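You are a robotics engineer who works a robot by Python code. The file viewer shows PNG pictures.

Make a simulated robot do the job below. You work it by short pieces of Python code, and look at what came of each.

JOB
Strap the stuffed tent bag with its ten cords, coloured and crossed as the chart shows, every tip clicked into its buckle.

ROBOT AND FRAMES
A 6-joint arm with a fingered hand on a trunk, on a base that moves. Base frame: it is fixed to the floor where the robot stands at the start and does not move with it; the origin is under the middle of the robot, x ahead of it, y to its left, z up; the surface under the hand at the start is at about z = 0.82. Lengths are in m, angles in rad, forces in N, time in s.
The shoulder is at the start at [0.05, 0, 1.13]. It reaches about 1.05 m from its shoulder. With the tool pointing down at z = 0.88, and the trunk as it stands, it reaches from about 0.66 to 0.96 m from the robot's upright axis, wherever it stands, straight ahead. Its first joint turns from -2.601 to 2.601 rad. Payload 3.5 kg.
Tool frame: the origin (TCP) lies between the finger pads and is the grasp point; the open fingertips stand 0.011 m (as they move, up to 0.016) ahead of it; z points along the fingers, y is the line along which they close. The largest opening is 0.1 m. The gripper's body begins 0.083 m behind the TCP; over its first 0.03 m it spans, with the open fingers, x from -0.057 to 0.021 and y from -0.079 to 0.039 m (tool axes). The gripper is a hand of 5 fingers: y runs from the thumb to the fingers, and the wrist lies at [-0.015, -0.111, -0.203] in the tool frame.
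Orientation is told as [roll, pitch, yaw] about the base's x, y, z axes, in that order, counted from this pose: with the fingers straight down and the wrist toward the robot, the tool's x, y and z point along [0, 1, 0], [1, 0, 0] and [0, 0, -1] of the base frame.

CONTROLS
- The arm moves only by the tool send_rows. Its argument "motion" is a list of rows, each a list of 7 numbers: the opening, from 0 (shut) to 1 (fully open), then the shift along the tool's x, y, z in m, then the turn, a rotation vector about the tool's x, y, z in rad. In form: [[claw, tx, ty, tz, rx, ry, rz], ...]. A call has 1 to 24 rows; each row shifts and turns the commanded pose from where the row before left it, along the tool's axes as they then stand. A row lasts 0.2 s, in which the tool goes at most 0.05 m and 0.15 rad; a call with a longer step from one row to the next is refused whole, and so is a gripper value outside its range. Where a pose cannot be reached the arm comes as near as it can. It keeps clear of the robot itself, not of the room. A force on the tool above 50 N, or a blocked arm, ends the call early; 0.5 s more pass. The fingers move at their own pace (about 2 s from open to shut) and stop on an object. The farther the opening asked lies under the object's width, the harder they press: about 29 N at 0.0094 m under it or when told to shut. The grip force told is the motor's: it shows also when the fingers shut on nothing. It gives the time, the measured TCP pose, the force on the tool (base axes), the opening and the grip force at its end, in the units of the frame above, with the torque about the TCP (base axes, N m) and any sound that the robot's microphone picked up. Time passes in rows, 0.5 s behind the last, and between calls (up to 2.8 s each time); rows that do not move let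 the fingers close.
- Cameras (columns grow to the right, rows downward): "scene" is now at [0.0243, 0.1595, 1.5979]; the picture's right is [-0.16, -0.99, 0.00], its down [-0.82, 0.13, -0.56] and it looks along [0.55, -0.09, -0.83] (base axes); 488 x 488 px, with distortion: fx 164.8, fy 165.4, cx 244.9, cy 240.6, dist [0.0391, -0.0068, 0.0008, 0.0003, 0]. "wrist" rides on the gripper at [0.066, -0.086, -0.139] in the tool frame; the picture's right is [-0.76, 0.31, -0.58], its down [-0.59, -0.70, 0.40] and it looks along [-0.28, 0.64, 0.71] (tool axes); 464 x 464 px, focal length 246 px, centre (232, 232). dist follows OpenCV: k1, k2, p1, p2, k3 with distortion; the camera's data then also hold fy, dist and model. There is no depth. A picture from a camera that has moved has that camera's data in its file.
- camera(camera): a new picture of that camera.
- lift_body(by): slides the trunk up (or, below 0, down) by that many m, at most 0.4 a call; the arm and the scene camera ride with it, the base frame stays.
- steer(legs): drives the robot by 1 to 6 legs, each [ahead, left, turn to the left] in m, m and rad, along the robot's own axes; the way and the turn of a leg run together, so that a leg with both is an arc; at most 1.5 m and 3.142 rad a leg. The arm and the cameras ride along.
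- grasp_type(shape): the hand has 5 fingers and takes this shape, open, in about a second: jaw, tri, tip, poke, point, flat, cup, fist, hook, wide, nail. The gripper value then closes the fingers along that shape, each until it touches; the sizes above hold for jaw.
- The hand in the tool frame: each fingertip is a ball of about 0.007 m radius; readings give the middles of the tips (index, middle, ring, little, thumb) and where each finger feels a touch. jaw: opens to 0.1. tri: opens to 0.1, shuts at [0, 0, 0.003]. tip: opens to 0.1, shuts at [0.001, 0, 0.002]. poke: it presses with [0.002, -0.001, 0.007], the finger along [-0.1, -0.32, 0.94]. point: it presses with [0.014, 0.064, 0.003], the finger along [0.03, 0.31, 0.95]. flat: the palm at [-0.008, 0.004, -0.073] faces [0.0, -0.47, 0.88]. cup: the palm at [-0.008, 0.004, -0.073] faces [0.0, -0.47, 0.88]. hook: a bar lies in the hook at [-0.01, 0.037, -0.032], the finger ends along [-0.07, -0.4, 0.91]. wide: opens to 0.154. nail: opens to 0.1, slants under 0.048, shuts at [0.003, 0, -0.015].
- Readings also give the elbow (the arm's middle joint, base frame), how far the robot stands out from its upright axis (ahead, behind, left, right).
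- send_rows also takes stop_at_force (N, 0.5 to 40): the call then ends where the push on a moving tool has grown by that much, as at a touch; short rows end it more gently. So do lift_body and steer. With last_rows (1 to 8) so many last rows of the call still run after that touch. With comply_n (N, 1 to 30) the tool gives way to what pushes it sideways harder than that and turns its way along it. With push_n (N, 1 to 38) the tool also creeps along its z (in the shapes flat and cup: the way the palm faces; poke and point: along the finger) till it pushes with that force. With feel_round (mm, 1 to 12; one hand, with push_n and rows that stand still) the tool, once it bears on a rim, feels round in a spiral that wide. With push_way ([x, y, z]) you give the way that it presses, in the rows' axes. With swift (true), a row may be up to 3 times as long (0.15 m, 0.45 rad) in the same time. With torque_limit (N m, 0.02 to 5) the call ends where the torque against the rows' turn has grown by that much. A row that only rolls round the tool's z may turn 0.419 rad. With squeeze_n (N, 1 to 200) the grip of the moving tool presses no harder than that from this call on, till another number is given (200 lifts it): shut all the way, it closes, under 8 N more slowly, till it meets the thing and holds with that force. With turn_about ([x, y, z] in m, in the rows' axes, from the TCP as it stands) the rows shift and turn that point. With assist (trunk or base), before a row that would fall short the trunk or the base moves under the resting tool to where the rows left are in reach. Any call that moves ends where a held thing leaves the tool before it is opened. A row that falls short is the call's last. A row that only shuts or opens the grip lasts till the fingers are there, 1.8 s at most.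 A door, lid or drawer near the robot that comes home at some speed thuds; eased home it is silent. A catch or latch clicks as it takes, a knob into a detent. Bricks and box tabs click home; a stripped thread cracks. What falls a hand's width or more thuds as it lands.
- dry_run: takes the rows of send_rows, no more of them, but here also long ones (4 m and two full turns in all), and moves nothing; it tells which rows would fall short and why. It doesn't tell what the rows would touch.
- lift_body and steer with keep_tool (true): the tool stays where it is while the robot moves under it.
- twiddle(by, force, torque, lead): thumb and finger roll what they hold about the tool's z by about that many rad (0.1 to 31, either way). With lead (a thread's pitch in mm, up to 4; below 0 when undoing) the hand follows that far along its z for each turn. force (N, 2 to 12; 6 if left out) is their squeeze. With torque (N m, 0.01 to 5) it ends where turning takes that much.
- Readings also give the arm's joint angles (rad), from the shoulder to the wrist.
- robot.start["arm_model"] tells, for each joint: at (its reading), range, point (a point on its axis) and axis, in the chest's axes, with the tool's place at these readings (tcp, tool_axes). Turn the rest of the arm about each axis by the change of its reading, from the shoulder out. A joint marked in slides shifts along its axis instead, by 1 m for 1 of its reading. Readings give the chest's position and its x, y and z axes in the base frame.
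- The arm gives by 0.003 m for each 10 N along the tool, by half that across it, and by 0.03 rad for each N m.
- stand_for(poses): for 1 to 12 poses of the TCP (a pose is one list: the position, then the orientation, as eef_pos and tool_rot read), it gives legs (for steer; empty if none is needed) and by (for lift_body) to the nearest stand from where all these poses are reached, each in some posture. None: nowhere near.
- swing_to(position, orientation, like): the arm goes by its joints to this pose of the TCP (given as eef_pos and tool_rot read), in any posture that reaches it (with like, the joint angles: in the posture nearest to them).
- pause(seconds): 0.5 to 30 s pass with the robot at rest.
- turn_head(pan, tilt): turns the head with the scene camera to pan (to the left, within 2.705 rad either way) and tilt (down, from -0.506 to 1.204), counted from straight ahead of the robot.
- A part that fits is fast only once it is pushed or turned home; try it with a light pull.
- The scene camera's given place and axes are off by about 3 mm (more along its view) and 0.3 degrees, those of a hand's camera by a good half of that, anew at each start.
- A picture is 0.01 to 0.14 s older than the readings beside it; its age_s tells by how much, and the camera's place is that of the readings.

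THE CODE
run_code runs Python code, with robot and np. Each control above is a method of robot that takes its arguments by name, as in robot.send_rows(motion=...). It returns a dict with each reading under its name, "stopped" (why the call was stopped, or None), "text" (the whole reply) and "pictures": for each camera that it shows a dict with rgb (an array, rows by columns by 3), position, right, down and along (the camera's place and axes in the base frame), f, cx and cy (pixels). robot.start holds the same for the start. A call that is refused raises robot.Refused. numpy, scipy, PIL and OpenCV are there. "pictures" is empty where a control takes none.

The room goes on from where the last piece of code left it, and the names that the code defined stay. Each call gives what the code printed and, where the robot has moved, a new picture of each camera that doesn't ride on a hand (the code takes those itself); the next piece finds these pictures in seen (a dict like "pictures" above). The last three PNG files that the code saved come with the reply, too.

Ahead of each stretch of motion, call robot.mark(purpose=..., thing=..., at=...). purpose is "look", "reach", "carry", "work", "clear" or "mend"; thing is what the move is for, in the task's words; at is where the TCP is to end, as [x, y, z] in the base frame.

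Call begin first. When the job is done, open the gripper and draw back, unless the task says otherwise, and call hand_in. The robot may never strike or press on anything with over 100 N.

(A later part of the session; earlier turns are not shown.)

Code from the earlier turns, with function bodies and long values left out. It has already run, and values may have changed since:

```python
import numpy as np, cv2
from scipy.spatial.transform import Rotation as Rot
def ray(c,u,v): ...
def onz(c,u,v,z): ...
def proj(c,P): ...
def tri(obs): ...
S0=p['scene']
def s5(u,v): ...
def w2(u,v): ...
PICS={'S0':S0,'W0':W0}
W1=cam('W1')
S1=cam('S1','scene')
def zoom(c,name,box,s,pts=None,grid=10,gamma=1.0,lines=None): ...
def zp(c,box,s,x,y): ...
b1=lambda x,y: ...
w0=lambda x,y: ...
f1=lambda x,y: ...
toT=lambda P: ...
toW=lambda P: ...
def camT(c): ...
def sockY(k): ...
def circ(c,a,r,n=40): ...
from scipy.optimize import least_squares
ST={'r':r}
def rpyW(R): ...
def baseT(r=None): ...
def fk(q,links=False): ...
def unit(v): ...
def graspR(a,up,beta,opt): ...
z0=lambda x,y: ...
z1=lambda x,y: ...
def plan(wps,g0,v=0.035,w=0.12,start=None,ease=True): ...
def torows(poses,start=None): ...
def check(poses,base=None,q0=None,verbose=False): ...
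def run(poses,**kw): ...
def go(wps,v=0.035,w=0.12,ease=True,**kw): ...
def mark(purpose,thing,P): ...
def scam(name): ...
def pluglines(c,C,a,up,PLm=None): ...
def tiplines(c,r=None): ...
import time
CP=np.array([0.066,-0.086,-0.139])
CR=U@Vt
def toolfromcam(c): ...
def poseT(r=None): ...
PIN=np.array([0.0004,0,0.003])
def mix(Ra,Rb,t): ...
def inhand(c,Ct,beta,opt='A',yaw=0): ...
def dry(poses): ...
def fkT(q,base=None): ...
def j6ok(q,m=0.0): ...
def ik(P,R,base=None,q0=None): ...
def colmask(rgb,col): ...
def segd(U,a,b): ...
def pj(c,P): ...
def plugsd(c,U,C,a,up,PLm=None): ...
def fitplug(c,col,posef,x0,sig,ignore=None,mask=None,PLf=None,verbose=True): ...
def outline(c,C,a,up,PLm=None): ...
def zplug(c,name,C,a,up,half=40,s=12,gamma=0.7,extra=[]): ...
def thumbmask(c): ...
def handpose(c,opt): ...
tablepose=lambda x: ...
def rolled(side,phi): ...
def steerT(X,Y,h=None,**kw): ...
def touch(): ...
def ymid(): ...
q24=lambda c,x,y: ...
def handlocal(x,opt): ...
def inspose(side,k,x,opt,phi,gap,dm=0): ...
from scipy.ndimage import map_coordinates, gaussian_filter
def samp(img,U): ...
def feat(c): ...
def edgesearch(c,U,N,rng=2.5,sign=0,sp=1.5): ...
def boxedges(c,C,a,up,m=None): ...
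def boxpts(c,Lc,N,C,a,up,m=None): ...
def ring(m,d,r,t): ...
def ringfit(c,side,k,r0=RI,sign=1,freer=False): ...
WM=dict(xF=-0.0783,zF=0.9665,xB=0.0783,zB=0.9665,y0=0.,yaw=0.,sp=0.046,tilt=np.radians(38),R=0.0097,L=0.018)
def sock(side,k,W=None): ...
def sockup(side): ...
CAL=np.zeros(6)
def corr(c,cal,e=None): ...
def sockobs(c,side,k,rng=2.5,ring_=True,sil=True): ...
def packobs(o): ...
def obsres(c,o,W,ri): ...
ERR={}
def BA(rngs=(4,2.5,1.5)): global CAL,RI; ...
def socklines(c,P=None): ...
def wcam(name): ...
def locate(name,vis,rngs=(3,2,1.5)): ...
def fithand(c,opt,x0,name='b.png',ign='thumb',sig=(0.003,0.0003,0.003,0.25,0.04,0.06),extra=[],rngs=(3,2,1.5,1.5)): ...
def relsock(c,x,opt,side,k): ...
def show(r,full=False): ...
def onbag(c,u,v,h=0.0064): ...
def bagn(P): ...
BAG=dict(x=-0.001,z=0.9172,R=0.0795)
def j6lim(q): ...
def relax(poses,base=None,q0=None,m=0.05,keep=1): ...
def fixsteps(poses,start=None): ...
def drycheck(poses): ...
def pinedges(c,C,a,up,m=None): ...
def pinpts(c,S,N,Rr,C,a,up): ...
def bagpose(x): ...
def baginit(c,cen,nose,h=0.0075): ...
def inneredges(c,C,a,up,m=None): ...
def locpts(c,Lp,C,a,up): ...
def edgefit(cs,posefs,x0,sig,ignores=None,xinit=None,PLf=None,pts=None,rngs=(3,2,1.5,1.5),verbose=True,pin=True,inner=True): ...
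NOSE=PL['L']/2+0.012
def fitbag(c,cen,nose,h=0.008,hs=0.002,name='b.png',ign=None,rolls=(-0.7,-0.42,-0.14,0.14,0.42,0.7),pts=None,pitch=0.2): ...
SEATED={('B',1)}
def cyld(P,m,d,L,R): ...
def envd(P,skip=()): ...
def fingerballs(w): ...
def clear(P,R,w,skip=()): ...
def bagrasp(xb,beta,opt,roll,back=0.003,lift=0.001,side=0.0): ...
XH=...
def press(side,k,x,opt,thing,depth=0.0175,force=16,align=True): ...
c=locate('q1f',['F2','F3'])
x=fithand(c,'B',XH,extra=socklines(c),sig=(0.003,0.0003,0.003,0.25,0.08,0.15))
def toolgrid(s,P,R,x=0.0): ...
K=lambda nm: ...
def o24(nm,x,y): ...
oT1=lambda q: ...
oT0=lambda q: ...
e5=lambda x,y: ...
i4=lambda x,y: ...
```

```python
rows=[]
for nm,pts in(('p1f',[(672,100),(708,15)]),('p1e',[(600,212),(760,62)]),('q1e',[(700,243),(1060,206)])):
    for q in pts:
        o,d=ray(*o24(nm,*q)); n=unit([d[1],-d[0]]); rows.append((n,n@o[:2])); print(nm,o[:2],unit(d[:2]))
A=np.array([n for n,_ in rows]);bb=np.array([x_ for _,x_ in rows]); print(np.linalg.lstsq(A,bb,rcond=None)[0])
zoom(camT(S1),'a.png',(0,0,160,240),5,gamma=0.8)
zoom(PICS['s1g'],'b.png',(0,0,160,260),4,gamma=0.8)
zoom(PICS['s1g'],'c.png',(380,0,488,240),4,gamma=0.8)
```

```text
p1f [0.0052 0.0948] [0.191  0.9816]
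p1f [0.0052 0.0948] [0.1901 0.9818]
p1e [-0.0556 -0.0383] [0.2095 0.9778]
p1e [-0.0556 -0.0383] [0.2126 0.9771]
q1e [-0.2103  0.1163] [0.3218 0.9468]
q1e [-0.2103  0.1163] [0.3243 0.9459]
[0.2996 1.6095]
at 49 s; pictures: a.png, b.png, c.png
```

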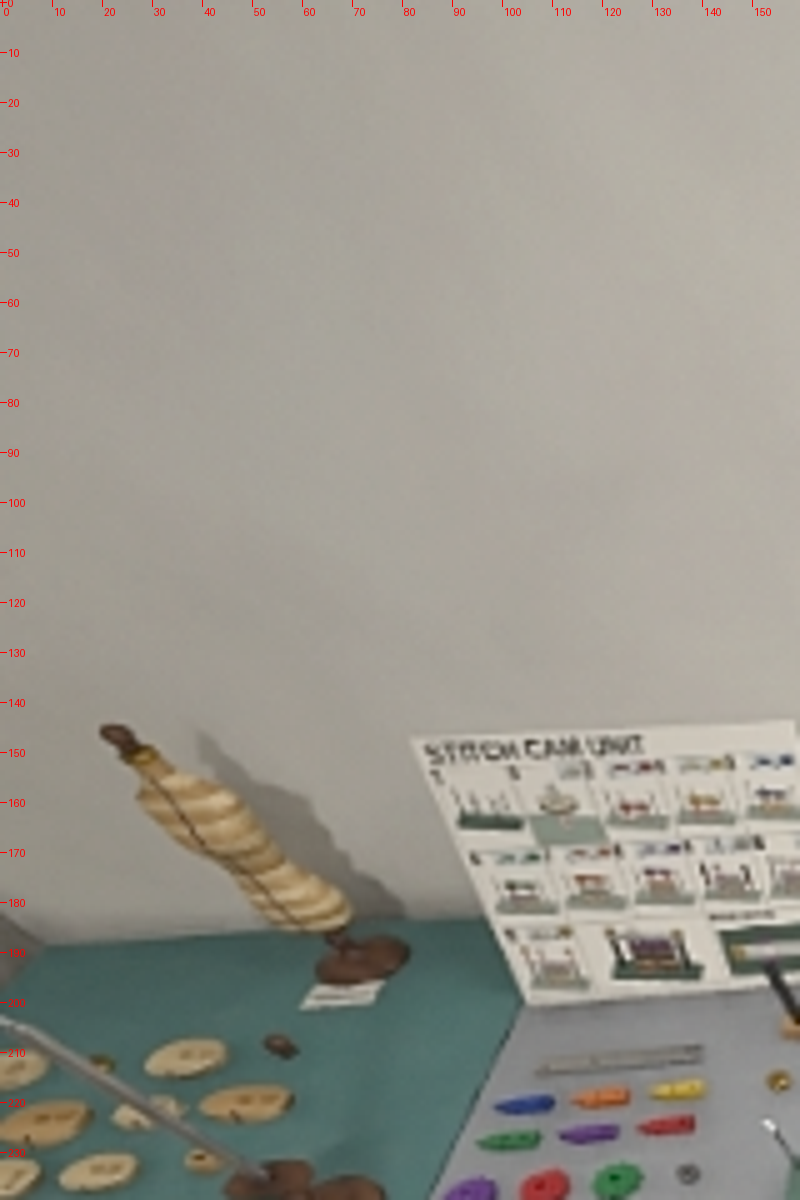

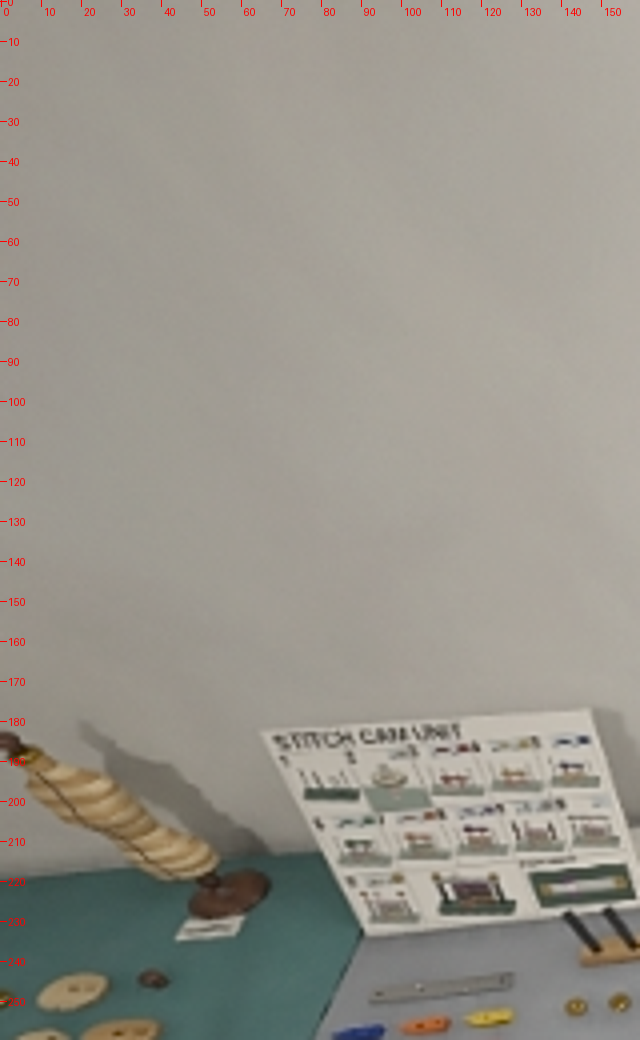

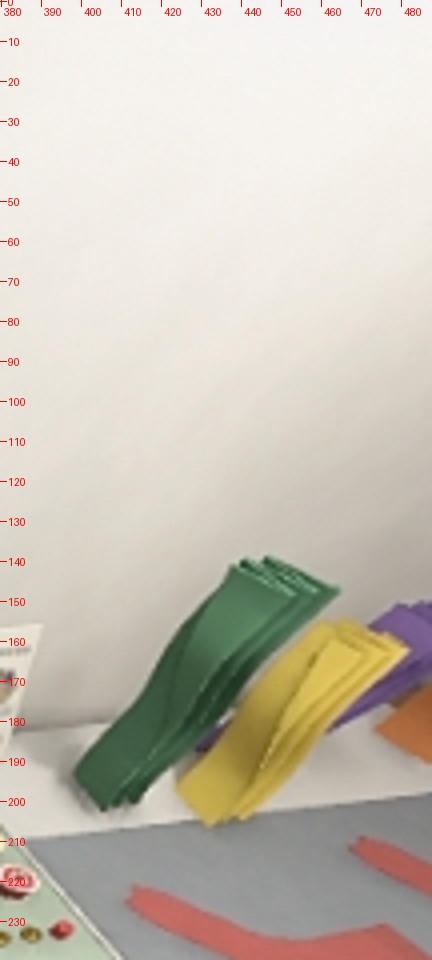

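```python
HW=np.array([-0.015,-0.111,-0.203]); HA=unit([0,0.6013,0.799])
def handsph(w):
    yi=w/2+0.0078; yt=-(w/2+0.0086); S=[(n,q,r_) for n,q,r_ in fingerballs(w)]
    S[2]=('index3',np.array([0.002,0.022+yi*0.45,-0.028]),0.009); S[5]=('thumb3',np.array([0,-0.026+yt*0.45,-0.026]),0.012)
    S+=[('index4',np.array([0.003,0.026+yi*0.2,-0.05]),0.010),('thumb4',np.array([0,-0.034+yt*0.25,-0.047]),0.015),('thumb5',np.array([0,-0.036,-0.072]),0.018)]
    for x in(0.005,-0.012,-0.028,-0.044): S.append(('knuckle',np.array([x,0.026,-0.078]),0.014))
    for x in(-0.012,-0.028,-0.044): S+=[('curl',np.array([x,0.016,-0.036]),0.010),('curl',np.array([x+0.003,-0.008,-0.033]),0.009),('curl',np.array([x,0.024,-0.056]),0.010)]
    for x in(-0.036,-0.018,0.002):
        for y,z in((0.012,-0.088),(-0.008,-0.096),(-0.028,-0.104),(-0.046,-0.112)): S.append(('palm',np.array([x,y,z]),0.021))
    for s_,r_ in((0.105,0.029),(0.085,0.033),(0.06,0.036),(0.035,0.036)): S.append(('wrist',HW+HA*s_,r_))
    cc=CP-CR[:,2]*0.008; S.append(('camera',cc,0.021))
    for t in(0.35,0.6): S.append(('stalk',cc+(HW+HA*0.06-cc)*t,0.016))
    return [n for n,_,_ in S],np.array([q for _,q,_ in S]),np.array([r_ for _,_,r_ in S])
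def armsph(P,R,base=None):
    bx,by,bh,bz=base or baseT(); W=P+R@HW; sh=np.array([bx+0.05*np.cos(bh),by+0.05*np.sin(bh),bz]); f=unit(W-sh); ax=unit(np.cross(f,R@HA)); sl=np.linalg.norm(W-sh)-0.481
    S=[('j6',W+ax*t,0.033) for t in(-0.02,0,0.02)]+[('forearm',W-f*t,0.036 if t<0.09 else(0.039 if t<0.09+sl else 0.047)) for t in np.arange(0.025,0.3,0.025)]
    return [n for n,_,_ in S],np.array([q for _,q,_ in S]),np.array([r_ for _,_,r_ in S])
def boxd(P,c,h,Rb=np.eye(3)):
    q=np.abs((P-c)@Rb)-h; return np.linalg.norm(np.maximum(q,0),axis=1)+np.minimum(q.max(1),0)
def capd(P,a,b,r):
    a=np.array(a,float);b=np.array(b,float);d=b-a;t=np.clip((P-a)@d/(d@d),0,1); return np.linalg.norm(P-a-t[:,None]*d,axis=1)-r
def cylv(P,m,d,L,R):
    t=(P-m)@d; r=np.linalg.norm(P-m-t[:,None]*d,axis=1); a=np.maximum(-t,t-L); b=r-R
    return np.hypot(np.maximum(a,0),np.maximum(b,0))+np.minimum(np.maximum(a,b),0)
CORDS=[(1,1)]
def cordpts(kf,kb,top=1.022):
    m0,d0=sock('F',kf);m1,d1=sock('B',kb);p0=m0-d0*0.027;p3=m1-d1*0.027;h=(top-p0[2])/0.75/0.82
    t=np.linspace(0,1,9)[:,None]; return (1-t)**3*p0+3*(1-t)**2*t*(p0-d0*h)+3*(1-t)*t*t*(p3-d1*h)+t**3*p3
CHA=np.arctan(0.29); RCH=Rot.from_euler('y',CHA).as_matrix()
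def envv(P,skip=()):
    E={}
    rad=np.hypot(P[:,0]-BAG['x'],P[:,2]-BAG['z']); a=np.maximum(P[:,1]-0.225,-0.24-P[:,1]); b=rad-(BAG['R']+0.001-0.028)
    E['bag']=np.hypot(np.maximum(a,0),np.maximum(b,0))+np.minimum(np.maximum(a,b),0)-0.028
    E['neck']=capd(P,[0,-0.26,0.917],[0,-0.305,0.917],0.022)
    E['table']=np.where(P[:,0]>-0.39,P[:,2]-0.82,1); E['wall']=0.298-P[:,0]
    E['chart']=boxd(P,np.array([0.169,-0.045,1.012])+RCH@[0.003,0,0.155],np.array([0.003,0.25,0.155]),RCH)
    E['post']=np.minimum(capd(P,[0.165,0.138,0.82],[0.185,0.138,1.03],0.006),capd(P,[0.165,-0.228,0.82],[0.185,-0.228,1.03],0.006))
    E['foot']=np.minimum(boxd(P,np.array([0.213,0.136,0.825]),np.array([0.06,0.012,0.005])),boxd(P,np.array([0.213,-0.227,0.825]),np.array([0.06,0.012,0.005])))
    E['cradle']=np.minimum(boxd(P,np.array([0,0,0.824]),np.array([0.092,0.208,0.004])),np.minimum(boxd(P,np.array([0,0.165,0.845]),np.array([0.088,0.013,0.025])),boxd(P,np.array([0,-0.165,0.845]),np.array([0.088,0.013,0.025]))))
    E['rack']=boxd(P,np.array([0.0,-0.52,0.845]),np.array([0.04,0.12,0.03]))
    for side in 'FB':
        for k in range(1,11):
            m,d=sock(side,k); E[side+str(k)]=cylv(P,m,d,WM['L'],WM['R'])
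            if (side,k) in SEATED and (side,k) not in skip: E['plug'+side+str(k)]=cylv(P,m-d*0.027,d,0.027,0.008)
    for kf,kb in CORDS:
        if ('F',kf) in skip or ('B',kb) in skip: continue
        q=cordpts(kf,kb); E['cord%d'%kf]=np.min([capd(P,q[i],q[i+1],0.002) for i in range(8)],0)
    return list(E),np.array(list(E.values()))
def room(P,R,w=0.026,base=None,skip=(),n=3,notips=True):
    n1,q1,r1=handsph(w); n2,q2,r2=armsph(P,R,base); nm=n1+n2; Q=np.r_[P+q1@R.T,q2]; rr=np.r_[r1,r2]
    en,D=envv(Q,skip); D=D-rr
    if notips:
        for i,x in enumerate(nm):
            if x in('index','thumb','index2','thumb2'):
                D[en.index('table'),i]=1
                if notips=='all': D[:,i]=1
    out=[];seen=set()
    for f in np.argsort(D,axis=None)[:60]:
        i,j=np.unravel_index(f,D.shape); key=(nm[j],en[i].rstrip('0123456789'))
        if key not in seen: seen.add(key); out.append((round(float(D[i,j]),3),nm[j],en[i]))
        if len(out)>=n: break
    return out
def tablegrasp(C,hd,beta,opt,pitch=0,dyaw=0,back=0.003,w=0.026):
    """hd: heading of pin (rad); pitch>0: fingers point further along tool y (thumb lower)"""
    a=np.array([np.cos(hd+np.radians(dyaw)),np.sin(hd+np.radians(dyaw)),0]); R=graspR(a,[0,0,1],beta,opt)
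    yh=R[:,1]; R=Rot.from_rotvec(np.cross([0,0,-1],yh)*np.radians(pitch)).as_matrix()@R
    low=min((R@q)[2]-r_ for n,q,r_ in fingerballs(w) if n in('index','thumb'))
    P=np.array([C[0],C[1],0])-np.array([np.cos(hd),np.sin(hd),0])*back-R@PIN; P[2]=0.82-low
    return P,R
TIPS={'yL':((0.2207,0.0305),1.62,'B'),'wL':((0.2628,0.0352),1.66,'B'),'yR':((0.2247,-0.159),-1.65,'A'),'wR':((0.2655,-0.1445),-1.57,'A'),'cL':((0.1277,0.1666),1.72,'B'),'cR':((0.160,-0.022),-1.40,'A'),'dR':((0.111,-0.312),-1.6,'A'),'dL':((0.115,-0.122),1.57,'B')}
for nm,(C,hd,opt) in TIPS.items():
    res=[]
    for pitch in(-20,-15,-10,-5,0,5,10,15):
        best=None
        for beta in(60,70,80,90,100,110):
            for dyaw in(-20,0,20):
                P,R=tablegrasp(C,hd,beta,opt,pitch,dyaw); o=room(P,R,base=(-0.70,C[1]-0.12,0,1.214),n=2)
                sc=o[0][0]-0.00005*abs(dyaw)
                if best is None or sc>best[0]: best=(sc,pitch,beta,dyaw,o)
        res.append(best)
    print(nm)
    for b_ in sorted(res,reverse=True)[:3]: print('   ',b_[1:])
```

```text
yL
    (5, 90, -20, [(0.008, 'wrist', 'B5'), (0.009, 'j6', 'B4')])
    (0, 80, -20, [(0.008, 'wrist', 'chart'), (0.011, 'wrist', 'B5')])
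    (-5, 70, -20, [(0.0, 'camera', 'chart'), (0.006, 'wrist', 'chart')])
wL
    (10, 80, -20, [(0.001, 'forearm', 'bag'), (0.002, 'index3', 'wall')])
    (5, 70, -20, [(0.001, 'index3', 'wall'), (0.001, 'forearm', 'bag')])
    (15, 90, 20, [(-0.002, 'wrist', 'chart'), (-0.002, 'knuckle', 'wall')])
yR
    (5, 80, 0, [(0.007, 'wrist', 'chart'), (0.009, 'j6', 'B8')])
    (0, 100, -20, [(0.006, 'wrist', 'chart'), (0.006, 'camera', 'chart')])
    (-5, 60, 20, [(0.001, 'wrist', 'chart'), (0.011, 'camera', 'bag')])
wR
    (10, 100, -20, [(0.001, 'index3', 'wall'), (0.002, 'forearm', 'bag')])
    (5, 110, -20, [(-0.0, 'index3', 'wall'), (0.001, 'forearm', 'bag')])
    (15, 80, -20, [(-0.002, 'forearm', 'bag'), (0.0, 'index3', 'wall')])
cL
    (-20, 110, 0, [(-0.01, 'curl', 'post'), (-0.003, 'wrist', 'B1')])
    (-15, 100, 0, [(-0.014, 'curl', 'post'), (-0.013, 'palm', 'post')])
    (-10, 90, 0, [(-0.016, 'knuckle', 'post'), (-0.016, 'wrist', 'B2')])
cR
    (-20, 110, -20, [(0.009, 'wrist', 'B7'), (0.01, 'wrist', 'chart')])
    (-15, 90, -20, [(0.008, 'wrist', 'chart'), (0.013, 'wrist', 'B6')])
    (-10, 110, 0, [(0.006, 'wrist', 'B8'), (0.013, 'camera', 'B6')])
dR
    (-20, 100, 0, [(0.025, 'index3', 'table'), (0.029, 'curl', 'table')])
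    (-15, 100, -20, [(0.024, 'camera', 'bag'), (0.027, 'index3', 'table')])
    (-10, 110, 0, [(0.021, 'curl', 'table'), (0.026, 'camera', 'bag')])
dL
    (-20, 70, 20, [(0.0, 'thumb3', 'cradle'), (0.002, 'wrist', 'B10')])
    (-15, 70, 20, [(-0.01, 'wrist', 'B10'), (-0.003, 'thumb3', 'cradle')])
    (-10, 90, 0, [(-0.019, 'palm', 'B9'), (-0.019, 'wrist', 'B9')])
at 49 s; pictures: none, as the robot has not moved
```

```python
def pathroom(poses,base=None,skip=(),notips=True,i0=0):
    o=[(room(P,R,max(0.012,g*0.1),base,skip,1,notips)[0],i) for i,(P,R,g) in enumerate(poses) if i>=i0]
    print('room',sorted(o)[:3]); return min(o)[0][0]
def Rtab(hd,beta,opt,pitch=0): return tablegrasp((0,0),hd,beta,opt,pitch)[1]
P0,Rc=poseT()
Rv=Rtab(-1.57,90,'A',-8); Pv=np.array([0.125,-0.035,1.03])
wps=[(P0-Rc[:,2]*0.03+[0.008,0,0.008],Rc,0.3),([0.0,0.11,1.085],mix(Rc,Rv,0.6),0.36),([0.095,0.0,1.075],mix(Rc,Rv,0.95),0.4),(Pv,Rv,0.4)]
poses=fixsteps(relax([(P0,Rc,0.29)]+plan(wps,0.29,v=0.035,w=0.125),keep=2)); pathroom(poses,i0=3)
if drycheck(poses):
    mark('reach','blue cord behind the bag',Pv)
    run(poses)
    c=wcam('p2a'); s=scam('s2a')
    zoom(c,'a.png',(0,0,464,464),2.4,grid=20,lines=socklines(c),gamma=0.8)
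    zoom(s,'b.png',(185,150,305,250),9,gamma=0.8)
```

```text
room [((0.008, 'index3', 'chart'), 17), ((0.019, 'index3', 'chart'), 16), ((0.032, 'index', 'cord1'), 3)]
rows 18 bad [2, 3] slide -0.003 0.217 J6 -1.15 -0.63 J5 -0.05 0.69 J7 -1.79 0.08
would fall short: row 3 (row 3: joint 3 at its end (1 is at the shoulder); short by 0.02 m and 0.07 rad; another posture of the arm reaches the last pose; with assist the robot looks for a place from which the rows are in reach)
at 49 s; pictures: scene
```

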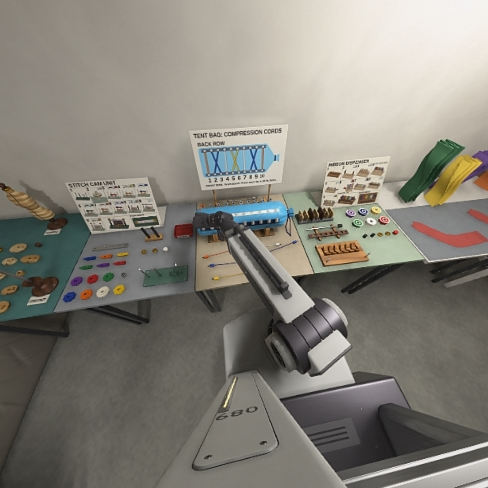

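```python
Pv=np.array([0.112,-0.035,1.035])
wps=[(P0+[-0.004,0,0.035],mix(Rc,Rv,0.08),0.3),([0.0,0.11,1.085],mix(Rc,Rv,0.6),0.36),([0.085,0.0,1.075],mix(Rc,Rv,0.95),0.4),(Pv,Rv,0.4)]
poses=fixsteps(relax([(P0,Rc,0.29)]+plan(wps,0.29,v=0.035,w=0.125),keep=2)); pathroom(poses,i0=3)
if drycheck(poses):
    mark('reach','blue cord behind the bag',Pv)
    run(poses)
    c=wcam('p2a'); s=scam('s2a')
    zoom(c,'a.png',(0,0,464,464),2.4,grid=20,lines=socklines(c),gamma=0.8)
    zoom(s,'b.png',(185,150,305,250),9,gamma=0.8)
```

```text
room [((0.022, 'index3', 'chart'), 16), ((0.03, 'index', 'cord1'), 3), ((0.033, 'index3', 'chart'), 15)]
rows 17 bad [] slide 0.005 0.204 J6 -1.15 -0.63 J5 -0.05 0.69 J7 -1.79 0.08
every row is in reach
t 54.8 P [ 0.1082 -0.0347  1.0308] z [-0.15 -0.   -0.99] y [ 0.99  0.   -0.15] F(T) [-0.   0.2  0.1] w 0.032 gf 0.1 q [-0.05, 1.63, 0.0, 0.2, -0.04, -1.13, 0.07]
p2a camTCP [ 0.1087 -0.0359  1.0312] minus reading [ 0.0005 -0.0011  0.0004] [-0.0002 -0.0015 -0.0031]
at 55 s; pictures: scene, a.png, b.png
```

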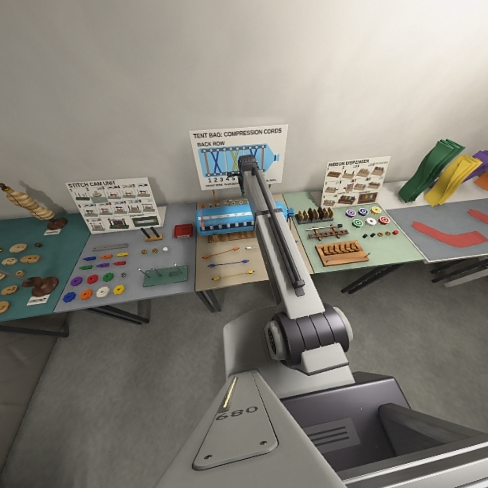

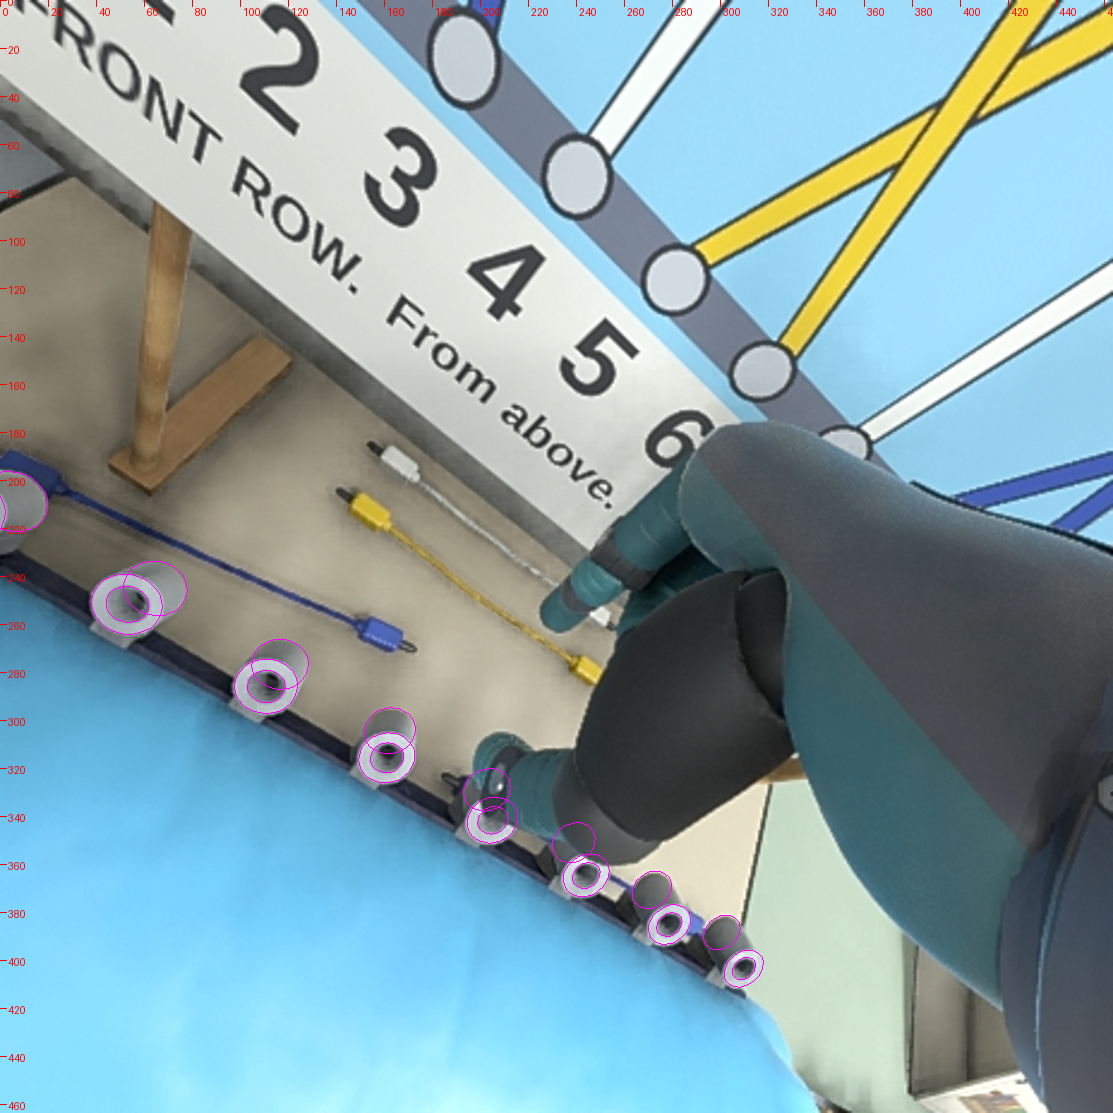

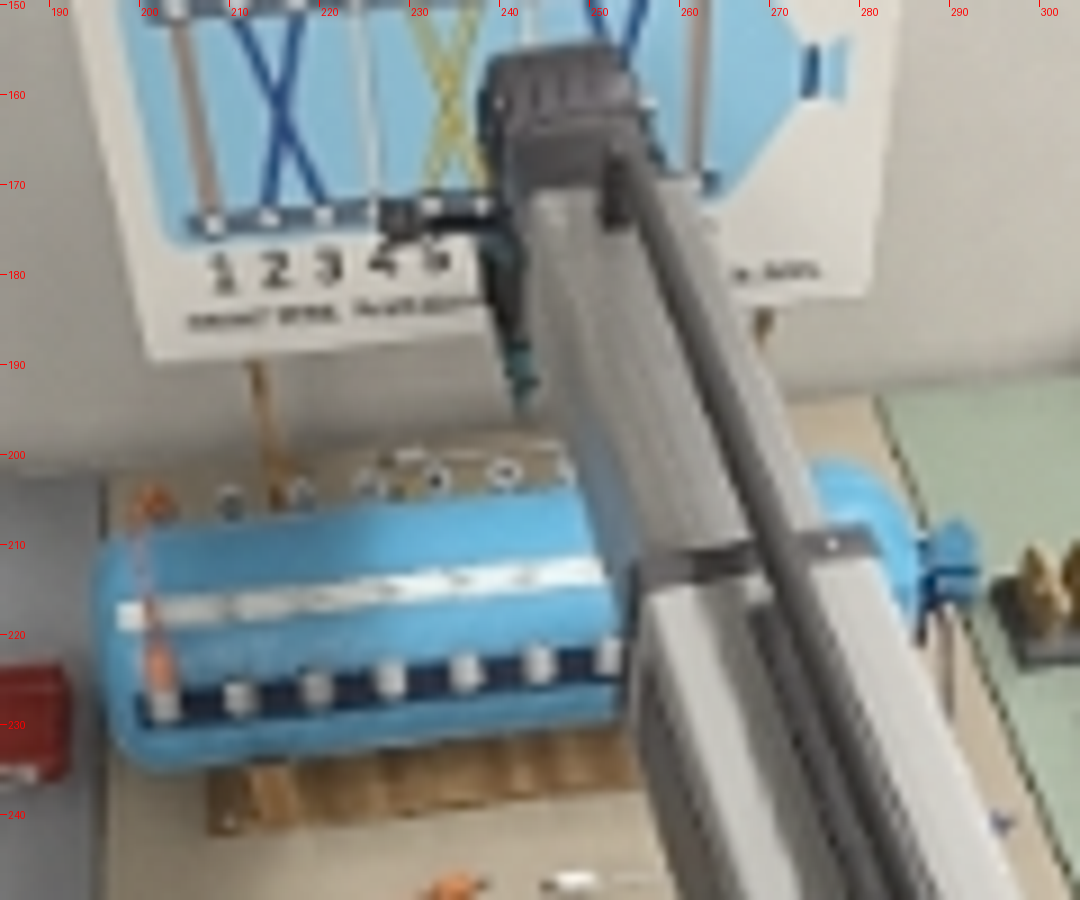

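```python
c=locate('p2a',['B4','B5','B6','B9','B10'])
def fittable(c,cen,nose,name='a.png',ign=None):
    C=onz(c,*cen,0.8264); N=onz(c,*nose,0.8264); x0=[C[0],C[1],np.arctan2(N[1]-C[1],N[0]-C[0])]
    x=edgefit(c,tablepose,x0,[0.004,0.004,0.15],thumbmask(c) if ign is None else ign)
    if name:
        uv,_=pj(c,tablepose(x)[0]);u,v=np.round(uv[0]).astype(int); zoom(c,name,(u-30,v-30,u+30,v+30),14,pts=ST['E'][0],lines=outline(c,*tablepose(x)),gamma=0.7)
    return x
xt=fittable(c,(158.5,263.7),(173,270))
print('yL',fittable(c,(153.5,212),(140.5,204),None)); print('wL',fittable(c,(166,192.7),(153.5,184.8),None))
print('dL nose',onz(*q24(c,443,775),0.8264),'dR',onz(*q24(c,697,924),0.8264),'yR',onz(*q24(c,590,671),0.8264), 'yellow cord',onz(*q24(c,480,595),0.822))
hd=xt[2]
for beta in(80,90,100):
  for pitch in(-4,-8,-12):
    for dyaw in(-12,0):
      for dx in(0,0.008,0.015):
        P,R=tablegrasp(xt[:2]+[dx,0],hd,beta,'A',pitch,dyaw); o=room(P,R,0.026+2*dx,n=2)
        if o[0][0]>0.003: print(beta,pitch,dyaw,dx,o,ik(P,R)[1])
```

```text
locate [ 0.0003  0.     -0.     -0.0004 -0.0003  0.0009] n 274 med 0.31
efit [ 0.1584 -0.0194 -1.4161] +- [0.0001 0.0003 0.0168] cost 2.3 n 37
efit [0.2205 0.0303 1.6008] +- [0.0002 0.0003 0.0175] cost 7.0 n 40
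yL [0.2205 0.0303 1.6008]
efit [0.2615 0.0342 1.6036] +- [0.0002 0.0004 0.022 ] cost 3.2 n 28
wL [0.2615 0.0342 1.6036]
dL nose [ 0.1082 -0.0967  0.8264] dR [ 0.1106 -0.3187  0.8264] yR [ 0.2219 -0.1612  0.8264] yellow cord [ 0.2214 -0.0616  0.822 ]
80 -12 -12 0.008 [(0.005, 'camera', 'B4'), (0.007, 'wrist', 'chart')] True
90 -8 -12 0.015 [(0.006, 'wrist', 'B6'), (0.008, 'camera', 'B4')] True
90 -12 -12 0 [(0.005, 'wrist', 'B6'), (0.009, 'camera', 'B4')] True
90 -12 -12 0.008 [(0.009, 'wrist', 'chart'), (0.012, 'wrist', 'B6')] True
90 -12 0 0 [(0.005, 'camera', 'B5'), (0.009, 'wrist', 'B6')] True
90 -12 0 0.008 [(0.005, 'wrist', 'chart'), (0.008, 'camera', 'B5')] True
100 -8 0 0.015 [(0.008, 'camera', 'B5'), (0.009, 'wrist', 'B7')] True
100 -12 -12 0.008 [(0.009, 'wrist', 'B7'), (0.013, 'wrist', 'chart')] True
100 -12 -12 0.015 [(0.006, 'wrist', 'chart'), (0.015, 'wrist', 'B7')] True
100 -12 0 0 [(0.009, 'wrist', 'B7'), (0.011, 'camera', 'B5')] True
100 -12 0 0.008 [(0.004, 'wrist', 'chart'), (0.015, 'camera', 'B5')] True
at 55 s; pictures: a.png
```

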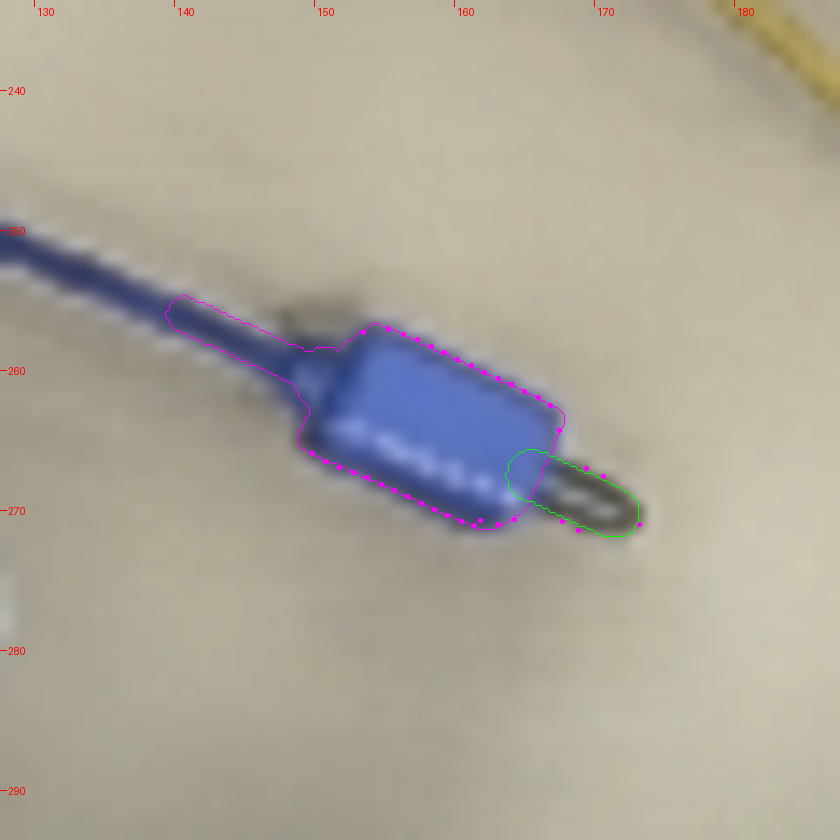

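```python
def pitched(R,deg):
    yh=unit([R[0,1],R[1,1],0]); return Rot.from_rotvec(np.cross([0,0,-1],yh)*np.radians(deg)).as_matrix()@R
def gappath(Pg,Rg,Pe,Re,w,zs,base=None,cap=0.02,lam=1.0):
    """from the grasp (Pg,Rg) up to the entry (Pe,Re); free: X and pitch at each height"""
    n=len(zs); ts=(np.array(zs)-Pg[2])/(Pe[2]-Pg[2])
    def poses(x):
        return [(Pg+(Pe-Pg)*t+[x[2*i],0,0],Rot.from_euler('y',-x[2*i+1]*4).as_matrix()@mix(Rg,Re,min(1,t*t))) for i,t in enumerate(ts)]
    n1,q1,r1=handsph(w)
    def f(x):
        out=[]
        for P,R in poses(x):
            n2,q2,r2=armsph(P,R,base); en,D=envv(np.r_[P+q1@R.T,q2]); D=D-np.r_[r1,r2]; D[en.index('table'),:6]=1
            d=D.min(0); out.append(np.maximum(cap-d,0)**2/cap*4)
        X=np.r_[[[0,0]],x.reshape(-1,2),[[0,0]]]
        return np.r_[np.concatenate(out),lam*0.6*np.diff(X,2,axis=0).ravel(),0.06*np.diff(X,axis=0).ravel(),2*(x[0]+(Pe-Pg)[0]*ts[0])]
    s=least_squares(f,np.zeros(2*n),x_scale=0.01,diff_step=None,max_nfev=25)
    ps=poses(s.x)
    for P,R in ps: print(P.round(3),round(np.degrees(np.arcsin(R[0,2])),1),room(P,R,w,base,n=2))
    return ps
Pg,Rg=tablegrasp(xt[:2]+[0.003,0],hd,97,'A',-12,-5,back=0.001,w=0.024); print(Pg,room(Pg,Rg,0.025))
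P0,Rc=poseT()
GP=gappath(Pg,Rg,P0,Rc,0.028,np.linspace(Pg[2],P0[2],10)[1:-1])
```

```text
[ 0.1619 -0.0191  0.836 ] [(0.011, 'wrist', 'B7'), (0.011, 'camera', 'B5'), (0.012, 'wrist', 'chart')]
[ 0.163 -0.021  0.858] -8.6 [(0.014, 'wrist', 'chart'), (0.014, 'wrist', 'B7')]
[ 0.164 -0.023  0.879] -2.8 [(0.015, 'wrist', 'B7'), (0.017, 'palm', 'chart')]
[ 0.159 -0.025  0.901] 7.1 [(0.003, 'palm', 'chart'), (0.004, 'thumb5', 'B6')]
[ 0.157 -0.027  0.923] 21.1 [(-0.004, 'thumb5', 'B6'), (-0.002, 'thumb4', 'B6')]
[ 0.185 -0.028  0.944] 20.7 [(-0.015, 'palm', 'chart'), (-0.012, 'knuckle', 'chart')]
[ 0.141 -0.03   0.966] 17.1 [(0.003, 'index3', 'chart'), (0.004, 'thumb3', 'B6')]
[ 0.127 -0.032  0.988] 11.0 [(0.009, 'thumb2', 'B6'), (0.01, 'index3', 'chart')]
[ 0.117 -0.034  1.01 ] 2.0 [(0.019, 'index3', 'chart'), (0.02, 'index2', 'chart')]
at 55 s; pictures: none, as the robot has not moved
```

```python
GX=np.arange(-0.25,0.32,0.002);GY=np.arange(-0.46,0.30,0.002);GZ=np.arange(0.80,1.30,0.002)
def buildsdf():
    global SDF
    SDF=np.zeros((len(GX),len(GY),len(GZ)),np.float32)
    yy,zz=np.meshgrid(GY,GZ,indexing='ij')
    for i,x in enumerate(GX):
        P=np.stack([np.full(yy.size,x),yy.ravel(),zz.ravel()],1); en,D=envv(P); D[en.index('table')]=1; SDF[i]=D.min(0).reshape(yy.shape)
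t0=time.time(); GX=np.arange(-0.15,0.32,0.003);GY=np.arange(-0.42,0.18,0.003);GZ=np.arange(0.80,1.28,0.003); buildsdf(); print(time.time()-t0)
def sdf(Q): return map_coordinates(SDF,[(Q[...,0]-GX[0])/0.003,(Q[...,1]-GY[0])/0.003,(Q[...,2]-GZ[0])/0.003],order=1,mode='nearest')
def fastroom(Ps,R,w,base=None):
    n1,q1,r1=handsph(w); n2,q2,r2=armsph(Ps.mean(0),R,base); off=np.r_[q1@R.T,q2-Ps.mean(0)]; rr=np.r_[r1,r2]
    return (sdf(Ps[:,None]+off[None])-rr).min(1)
Xs=np.arange(0.09,0.26,0.002); pits=np.arange(-24,41,2.0)
def scan(Y,zs,w,hd=-1.57,beta=90):
    out=np.zeros((len(zs),len(pits),len(Xs)))
    for j,p_ in enumerate(pits):
        R=Rtab(hd,beta,'A',p_)
        for i,z in enumerate(zs): out[i,j]=fastroom(np.stack([Xs,np.full(len(Xs),Y),np.full(len(Xs),z)],1),R,w)
    return out
zs=np.arange(0.84,1.031,0.01)
for Y in(-0.046,-0.035,-0.023):
    o=scan(Y,zs,0.02); print('Y',Y)
    for i,z in enumerate(zs):
        j,k=np.unravel_index(o[i].argmax(),o[i].shape); print('  %.2f best %.4f pitch %d X %.3f |'%(z,o[i].max(),pits[j],Xs[k]),' '.join('%d:%d'%(pits[j],1000*o[i,j].max()) for j in range(2,len(pits),3)))
```

```text
20.054270029067993
Y -0.046
  0.84 best 0.0106 pitch -14 X 0.156 | -20:10 -14:10 -8:8 -2:6 4:6 10:6 16:-4 22:-24 28:-46 34:-67 40:-84
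  0.85 best 0.0122 pitch -20 X 0.136 | -20:12 -14:11 -8:11 -2:7 4:7 10:6 16:4 22:-16 28:-37 34:-59 40:-82
  0.86 best 0.0138 pitch -20 X 0.132 | -20:13 -14:13 -8:13 -2:11 4:7 10:5 16:5 22:-7 28:-28 34:-54 40:-74
  0.87 best 0.0163 pitch -12 X 0.148 | -20:14 -14:15 -8:15 -2:13 4:11 10:5 16:4 22:-2 28:-21 34:-49 40:-65
  0.88 best 0.0170 pitch -10 X 0.148 | -20:13 -14:15 -8:16 -2:15 4:13 10:9 16:4 22:2 28:-14 34:-44 40:-56
  0.89 best 0.0120 pitch 0 X 0.156 | -20:10 -14:11 -8:11 -2:11 4:10 10:8 16:7 22:3 28:-6 34:-37 40:-48
  0.90 best 0.0064 pitch -10 X 0.138 | -20:4 -14:4 -8:5 -2:6 4:5 10:5 16:2 22:3 28:1 34:-28 40:-41
  0.91 best 0.0044 pitch 12 X 0.154 | -20:2 -14:1 -8:0 -2:0 4:2 10:3 16:3 22:-1 28:0 34:-18 40:-33
  0.92 best 0.0025 pitch 20 X 0.158 | -20:0 -14:0 -8:0 -2:1 4:1 10:0 16:2 22:2 28:-5 34:-7 40:-26
  0.93 best 0.0030 pitch 24 X 0.160 | -20:0 -14:0 -8:0 -2:0 4:0 10:0 16:1 22:2 28:-1 34:-8 40:-18
  0.94 best 0.0053 pitch 20 X 0.154 | -20:0 -14:1 -8:1 -2:2 4:3 10:4 16:4 22:5 28:4 34:-5 40:-11
  0.95 best 0.0057 pitch 2 X 0.130 | -20:1 -14:2 -8:3 -2:4 4:5 10:4 16:4 22:3 28:3 34:0 40:-9
  0.96 best 0.0074 pitch 20 X 0.140 | -20:3 -14:4 -8:5 -2:6 4:6 10:6 16:6 22:7 28:5 34:4 40:-5
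  0.97 best 0.0105 pitch 6 X 0.126 | -20:4 -14:6 -8:7 -2:8 4:9 10:9 16:8 22:7 28:7 34:4 40:3
  0.98 best 0.0125 pitch 18 X 0.128 | -20:8 -14:9 -8:10 -2:11 4:11 10:11 16:12 22:11 28:10 34:10 40:7
  0.99 best 0.0167 pitch 22 X 0.128 | -20:15 -14:14 -8:13 -2:13 4:15 10:15 16:15 22:16 28:14 34:12 40:11
  1.00 best 0.0234 pitch -20 X 0.094 | -20:23 -14:21 -8:20 -2:19 4:19 10:20 16:20 22:20 28:19 34:18 40:15
  1.01 best 0.0309 pitch -16 X 0.094 | -20:28 -14:30 -8:28 -2:26 4:25 10:26 16:25 22:25 28:24 34:23 40:22
  1.02 best 0.0377 pitch -10 X 0.094 | -20:32 -14:37 -8:37 -2:35 4:34 10:32 16:31 22:31 28:30 34:30 40:28
  1.03 best 0.0443 pitch -4 X 0.094 | -20:35 -14:42 -8:44 -2:43 4:42 10:41 16:39 22:38 28:37 34:37 40:36
Y -0.035
  0.84 best 0.0124 pitch -18 X 0.144 | -20:12 -14:12 -8:9 -2:7 4:6 10:7 16:-6 22:-24 28:-46 34:-67 40:-84
  0.85 best 0.0135 pitch -20 X 0.134 | -20:13 -14:13 -8:12 -2:9 4:7 10:7 16:3 22:-16 28:-37 34:-59 40:-82
  0.86 best 0.0157 pitch -16 X 0.140 | -20:15 -14:15 -8:14 -2:12 4:7 10:6 16:6 22:-7 28:-28 34:-55 40:-74
  0.87 best 0.0171 pitch -10 X 0.150 | -20:12 -14:16 -8:17 -2:15 4:12 10:6 16:5 22:1 28:-20 34:-50 40:-65
  0.88 best 0.0163 pitch -2 X 0.162 | -20:11 -14:13 -8:16 -2:16 4:14 10:10 16:5 22:4 28:-11 34:-44 40:-56
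  0.89 best 0.0111 pitch 4 X 0.164 | -20:8 -14:9 -8:9 -2:10 4:11 10:9 16:8 22:3 28:-3 34:-37 40:-50
  0.90 best 0.0050 pitch 22 X 0.230 | -20:1 -14:2 -8:4 -2:4 4:3 10:3 16:3 22:5 28:3 34:-28 40:-43
  0.91 best 0.0014 pitch 28 X 0.242 | -20:-1 -14:-1 -8:-2 -2:-2 4:0 10:1 16:1 22:0 28:1 34:-19 40:-35
  0.92 best -0.0005 pitch 20 X 0.162 | -20:-5 -14:-5 -8:-4 -2:-4 4:-3 10:-2 16:0 22:-1 28:-5 34:-9 40:-28
  0.93 best -0.0001 pitch 26 X 0.166 | -20:-7 -14:-6 -8:-5 -2:-4 4:-3 10:-2 16:-2 22:-1 28:-1 34:-8 40:-20
  0.94 best 0.0029 pitch 30 X 0.170 | -20:-6 -14:-5 -8:-4 -2:-3 4:-1 10:0 16:0 22:1 28:2 34:-5 40:-12
  0.95 best 0.0020 pitch 4 X 0.136 | -20:-5 -14:-4 -8:-2 -2:0 4:2 10:1 16:0 22:0 28:0 34:0 40:-10
  0.96 best 0.0035 pitch 20 X 0.144 | -20:-4 -14:-2 -8:1 -2:1 4:2 10:2 16:3 22:3 28:2 34:2 40:-5
  0.97 best 0.0071 pitch 6 X 0.130 | -20:-1 -14:1 -8:3 -2:5 4:6 10:6 16:4 22:3 28:3 34:0 40:0
  0.98 best 0.0092 pitch 16 X 0.130 | -20:4 -14:4 -8:6 -2:7 4:8 10:8 16:9 22:7 28:7 34:7 40:3
  0.99 best 0.0137 pitch 20 X 0.130 | -20:12 -14:11 -8:10 -2:11 4:11 10:12 16:13 22:13 28:11 34:9 40:7
  1.00 best 0.0207 pitch -22 X 0.094 | -20:20 -14:19 -8:17 -2:16 4:16 10:18 16:18 22:17 28:16 34:15 40:12
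  1.01 best 0.0283 pitch -16 X 0.094 | -20:26 -14:27 -8:26 -2:24 4:22 10:23 16:23 22:22 28:21 34:20 40:19
  1.02 best 0.0366 pitch -12 X 0.094 | -20:32 -14:36 -8:35 -2:33 4:31 10:30 16:29 22:28 28:28 34:27 40:26
  1.03 best 0.0441 pitch -8 X 0.092 | -20:35 -14:42 -8:44 -2:42 4:41 10:39 16:37 22:36 28:35 34:34 40:34
Y -0.023
  0.84 best 0.0118 pitch -12 X 0.162 | -20:10 -14:11 -8:10 -2:9 4:8 10:7 16:-7 22:-24 28:-46 34:-67 40:-84
  0.85 best 0.0127 pitch -12 X 0.156 | -20:12 -14:12 -8:11 -2:10 4:10 10:7 16:2 22:-16 28:-37 34:-60 40:-82
  0.86 best 0.0148 pitch -18 X 0.136 | -20:14 -14:14 -8:13 -2:12 4:10 10:8 16:5 22:-7 28:-30 34:-56 40:-74
  0.87 best 0.0168 pitch -10 X 0.152 | -20:12 -14:15 -8:16 -2:14 4:13 10:9 16:6 22:0 28:-22 34:-50 40:-65
  0.88 best 0.0161 pitch -4 X 0.160 | -20:10 -14:13 -8:15 -2:16 4:14 10:12 16:7 22:3 28:-13 34:-44 40:-58
  0.89 best 0.0109 pitch 4 X 0.166 | -20:7 -14:9 -8:9 -2:9 4:10 10:8 16:9 22:5 28:-4 34:-37 40:-51
  0.90 best 0.0053 pitch 22 X 0.228 | -20:1 -14:1 -8:3 -2:4 4:3 10:3 16:2 22:5 28:2 34:-28 40:-44
  0.91 best 0.0021 pitch 28 X 0.240 | -20:-2 -14:-1 -8:-3 -2:-3 4:-2 10:0 16:0 22:0 28:2 34:-19 40:-37
  0.92 best -0.0016 pitch 16 X 0.158 | -20:-6 -14:-5 -8:-6 -2:-5 4:-5 10:-2 16:-1 22:-2 28:-5 34:-9 40:-29
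  0.93 best -0.0010 pitch 24 X 0.164 | -20:-10 -14:-8 -8:-7 -2:-5 4:-5 10:-4 16:-4 22:-1 28:-1 34:-8 40:-21
  0.94 best 0.0017 pitch 28 X 0.168 | -20:-8 -14:-7 -8:-7 -2:-5 4:-3 10:0 16:0 22:0 28:1 34:-5 40:-14
  0.95 best 0.0007 pitch 4 X 0.138 | -20:-8 -14:-7 -8:-4 -2:-1 4:0 10:0 16:0 22:-1 28:-2 34:-2 40:-10
  0.96 best 0.0022 pitch 18 X 0.144 | -20:-7 -14:-4 -8:0 -2:0 4:1 10:0 16:1 22:1 28:1 34:1 40:-5
  0.97 best 0.0055 pitch 8 X 0.132 | -20:-4 -14:0 -8:1 -2:3 4:5 10:4 16:3 22:2 28:2 34:0 40:-2
  0.98 best 0.0076 pitch 14 X 0.130 | -20:4 -14:3 -8:5 -2:6 4:6 10:7 16:7 22:5 28:6 34:6 40:2
  0.99 best 0.0128 pitch 22 X 0.132 | -20:11 -14:10 -8:8 -2:9 4:11 10:11 16:11 22:12 28:10 34:7 40:6
  1.00 best 0.0191 pitch -20 X 0.094 | -20:19 -14:18 -8:17 -2:15 4:15 10:16 16:16 22:16 28:15 34:14 40:10
  1.01 best 0.0270 pitch -18 X 0.096 | -20:25 -14:26 -8:25 -2:23 4:22 10:22 16:22 22:22 28:20 34:19 40:18
  1.02 best 0.0358 pitch -12 X 0.094 | -20:31 -14:35 -8:34 -2:32 4:31 10:29 16:28 22:27 28:27 34:26 40:24
  1.03 best 0.0440 pitch -8 X 0.092 | -20:35 -14:41 -8:43 -2:42 4:40 10:38 16:36 22:35 28:34 34:34 40:33
at 55 s; pictures: none, as the robot has not moved
```

```python
def darkblob(s,uv,bright=True,r=2):
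    g=s['rgb'].astype(float); g=(g[...,0]+0.0*g[...,1]); u,v=np.round(uv).astype(int); W_=g[v-r-1:v+r+2,u-r:u+r+1]; W_=np.maximum(W_-np.percentile(W_,55),0)
    vv,uu=np.mgrid[v-r-1:v+r+2,u-r:u+r+1]; return np.array([(W_*uu).sum(),(W_*vv).sum()])/W_.sum()
s=PICS['s2a']; dd=[]
for k in range(2,7):
    m,d=sock('F',k); uv=proj(s,m+d*WM['L']/2)[0]; dd.append(darkblob(s,uv+[0,0.8])-uv)
print(np.array(dd).round(2)); SOFF=np.mean(dd,0); print(SOFF)
def scorr(s):
    d=dict(s); d['cx']=244.9+SOFF[0]; d['cy']=240.6+SOFF[1]; return d
def scam(name):
    c=scorr(camT(robot.camera(camera='scene')['pictures']['scene'])); PICS[name]=c; return c
def sphlines(c,P,R,w,base=None,arm=True):
    n1,q1,r1=handsph(w); Q=P+q1@R.T; rr=r1
    if arm: n2,q2,r2=armsph(P,R,base); Q=np.r_[Q,q2[:6]]; rr=np.r_[rr,r2[:6]]
    L=[]
    for q,r_ in zip(Q,rr):
        v=q-c['position']; D=np.linalg.norm(v)
        if v@c['along']<r_+0.015: continue
        C=circ(q-v*(r_/D)**2,v,r_*np.sqrt(1-(r_/D)**2),30)
        if ((C-c['position'])@c['along']).min()>0.01: L.append(proj(c,C))
    return L
def handsph(w):
    yi=w/2+0.0078; yt=-(w/2+0.0086); S=[(n,q,r_) for n,q,r_ in fingerballs(w)]
    S[1]=('index2',np.array([0.001,0.011+yi*0.8,-0.012]),0.0075); S[2]=('index3',np.array([0.002,0.021+yi*0.5,-0.03]),0.0085)
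    S[4]=('thumb2',np.array([0,-0.009+yt*0.9,-0.009]),0.0092); S[5]=('thumb3',np.array([0,-0.022+yt*0.7,-0.026]),0.011)
    S+=[('index4',np.array([0.003,0.026+yi*0.25,-0.05]),0.010),('thumb4',np.array([0,-0.025+yt*0.5,-0.046]),0.014),('thumb5',np.array([0,-0.029+yt*0.2,-0.07]),0.017)]
    for x in(0.005,-0.012,-0.028,-0.044): S.append(('knuckle',np.array([x,0.026,-0.076]),0.014))
    for x in(-0.012,-0.028,-0.044): S+=[('curl',np.array([x,0.016,-0.036]),0.010),('curl',np.array([x+0.003,-0.008,-0.033]),0.009),('curl',np.array([x,0.024,-0.056]),0.010)]
    for x in(-0.036,-0.018,0.002):
        for y,z in((0.012,-0.086),(-0.008,-0.096),(-0.028,-0.105),(-0.046,-0.113)): S.append(('palm',np.array([x,y,z]),0.020))
    for s_,r_ in((0.105,0.029),(0.085,0.033),(0.06,0.036),(0.035,0.036)): S.append(('wrist',HW+HA*s_,r_))
    cc=CP-CR[:,2]*0.008; S.append(('camera',cc,0.021))
    for t in(0.35,0.6): S.append(('stalk',cc+(HW+HA*0.06-cc)*t,0.016))
    return [n for n,_,_ in S],np.array([q for _,q,_ in S]),np.array([r_ for _,_,r_ in S])
c=K('p1e'); zoom(c,'a.png',(180,150,420,400),4.4,lines=sphlines(c,*c['tool'],0.008,arm=False),gamma=0.6)
ss=scorr(PICS['s1i']); zoom(ss,'b.png',(190,155,250,215),18,lines=sphlines(ss,*K('p1i')['tool'],0.008),gamma=0.6)
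ss=scorr(PICS['s1e']); zoom(ss,'c.png',(210,118,274,182),17,lines=sphlines(ss,*K('p1e')['tool'],0.008),gamma=0.6)
```

```text
[[-0.55  0.05]
 [-0.06  0.11]
 [-0.06 -0.11]
 [-0.01  0.03]
 [ 0.09  0.18]]
[-0.1167  0.051 ]
at 55 s; pictures: a.png, b.png, c.png
```

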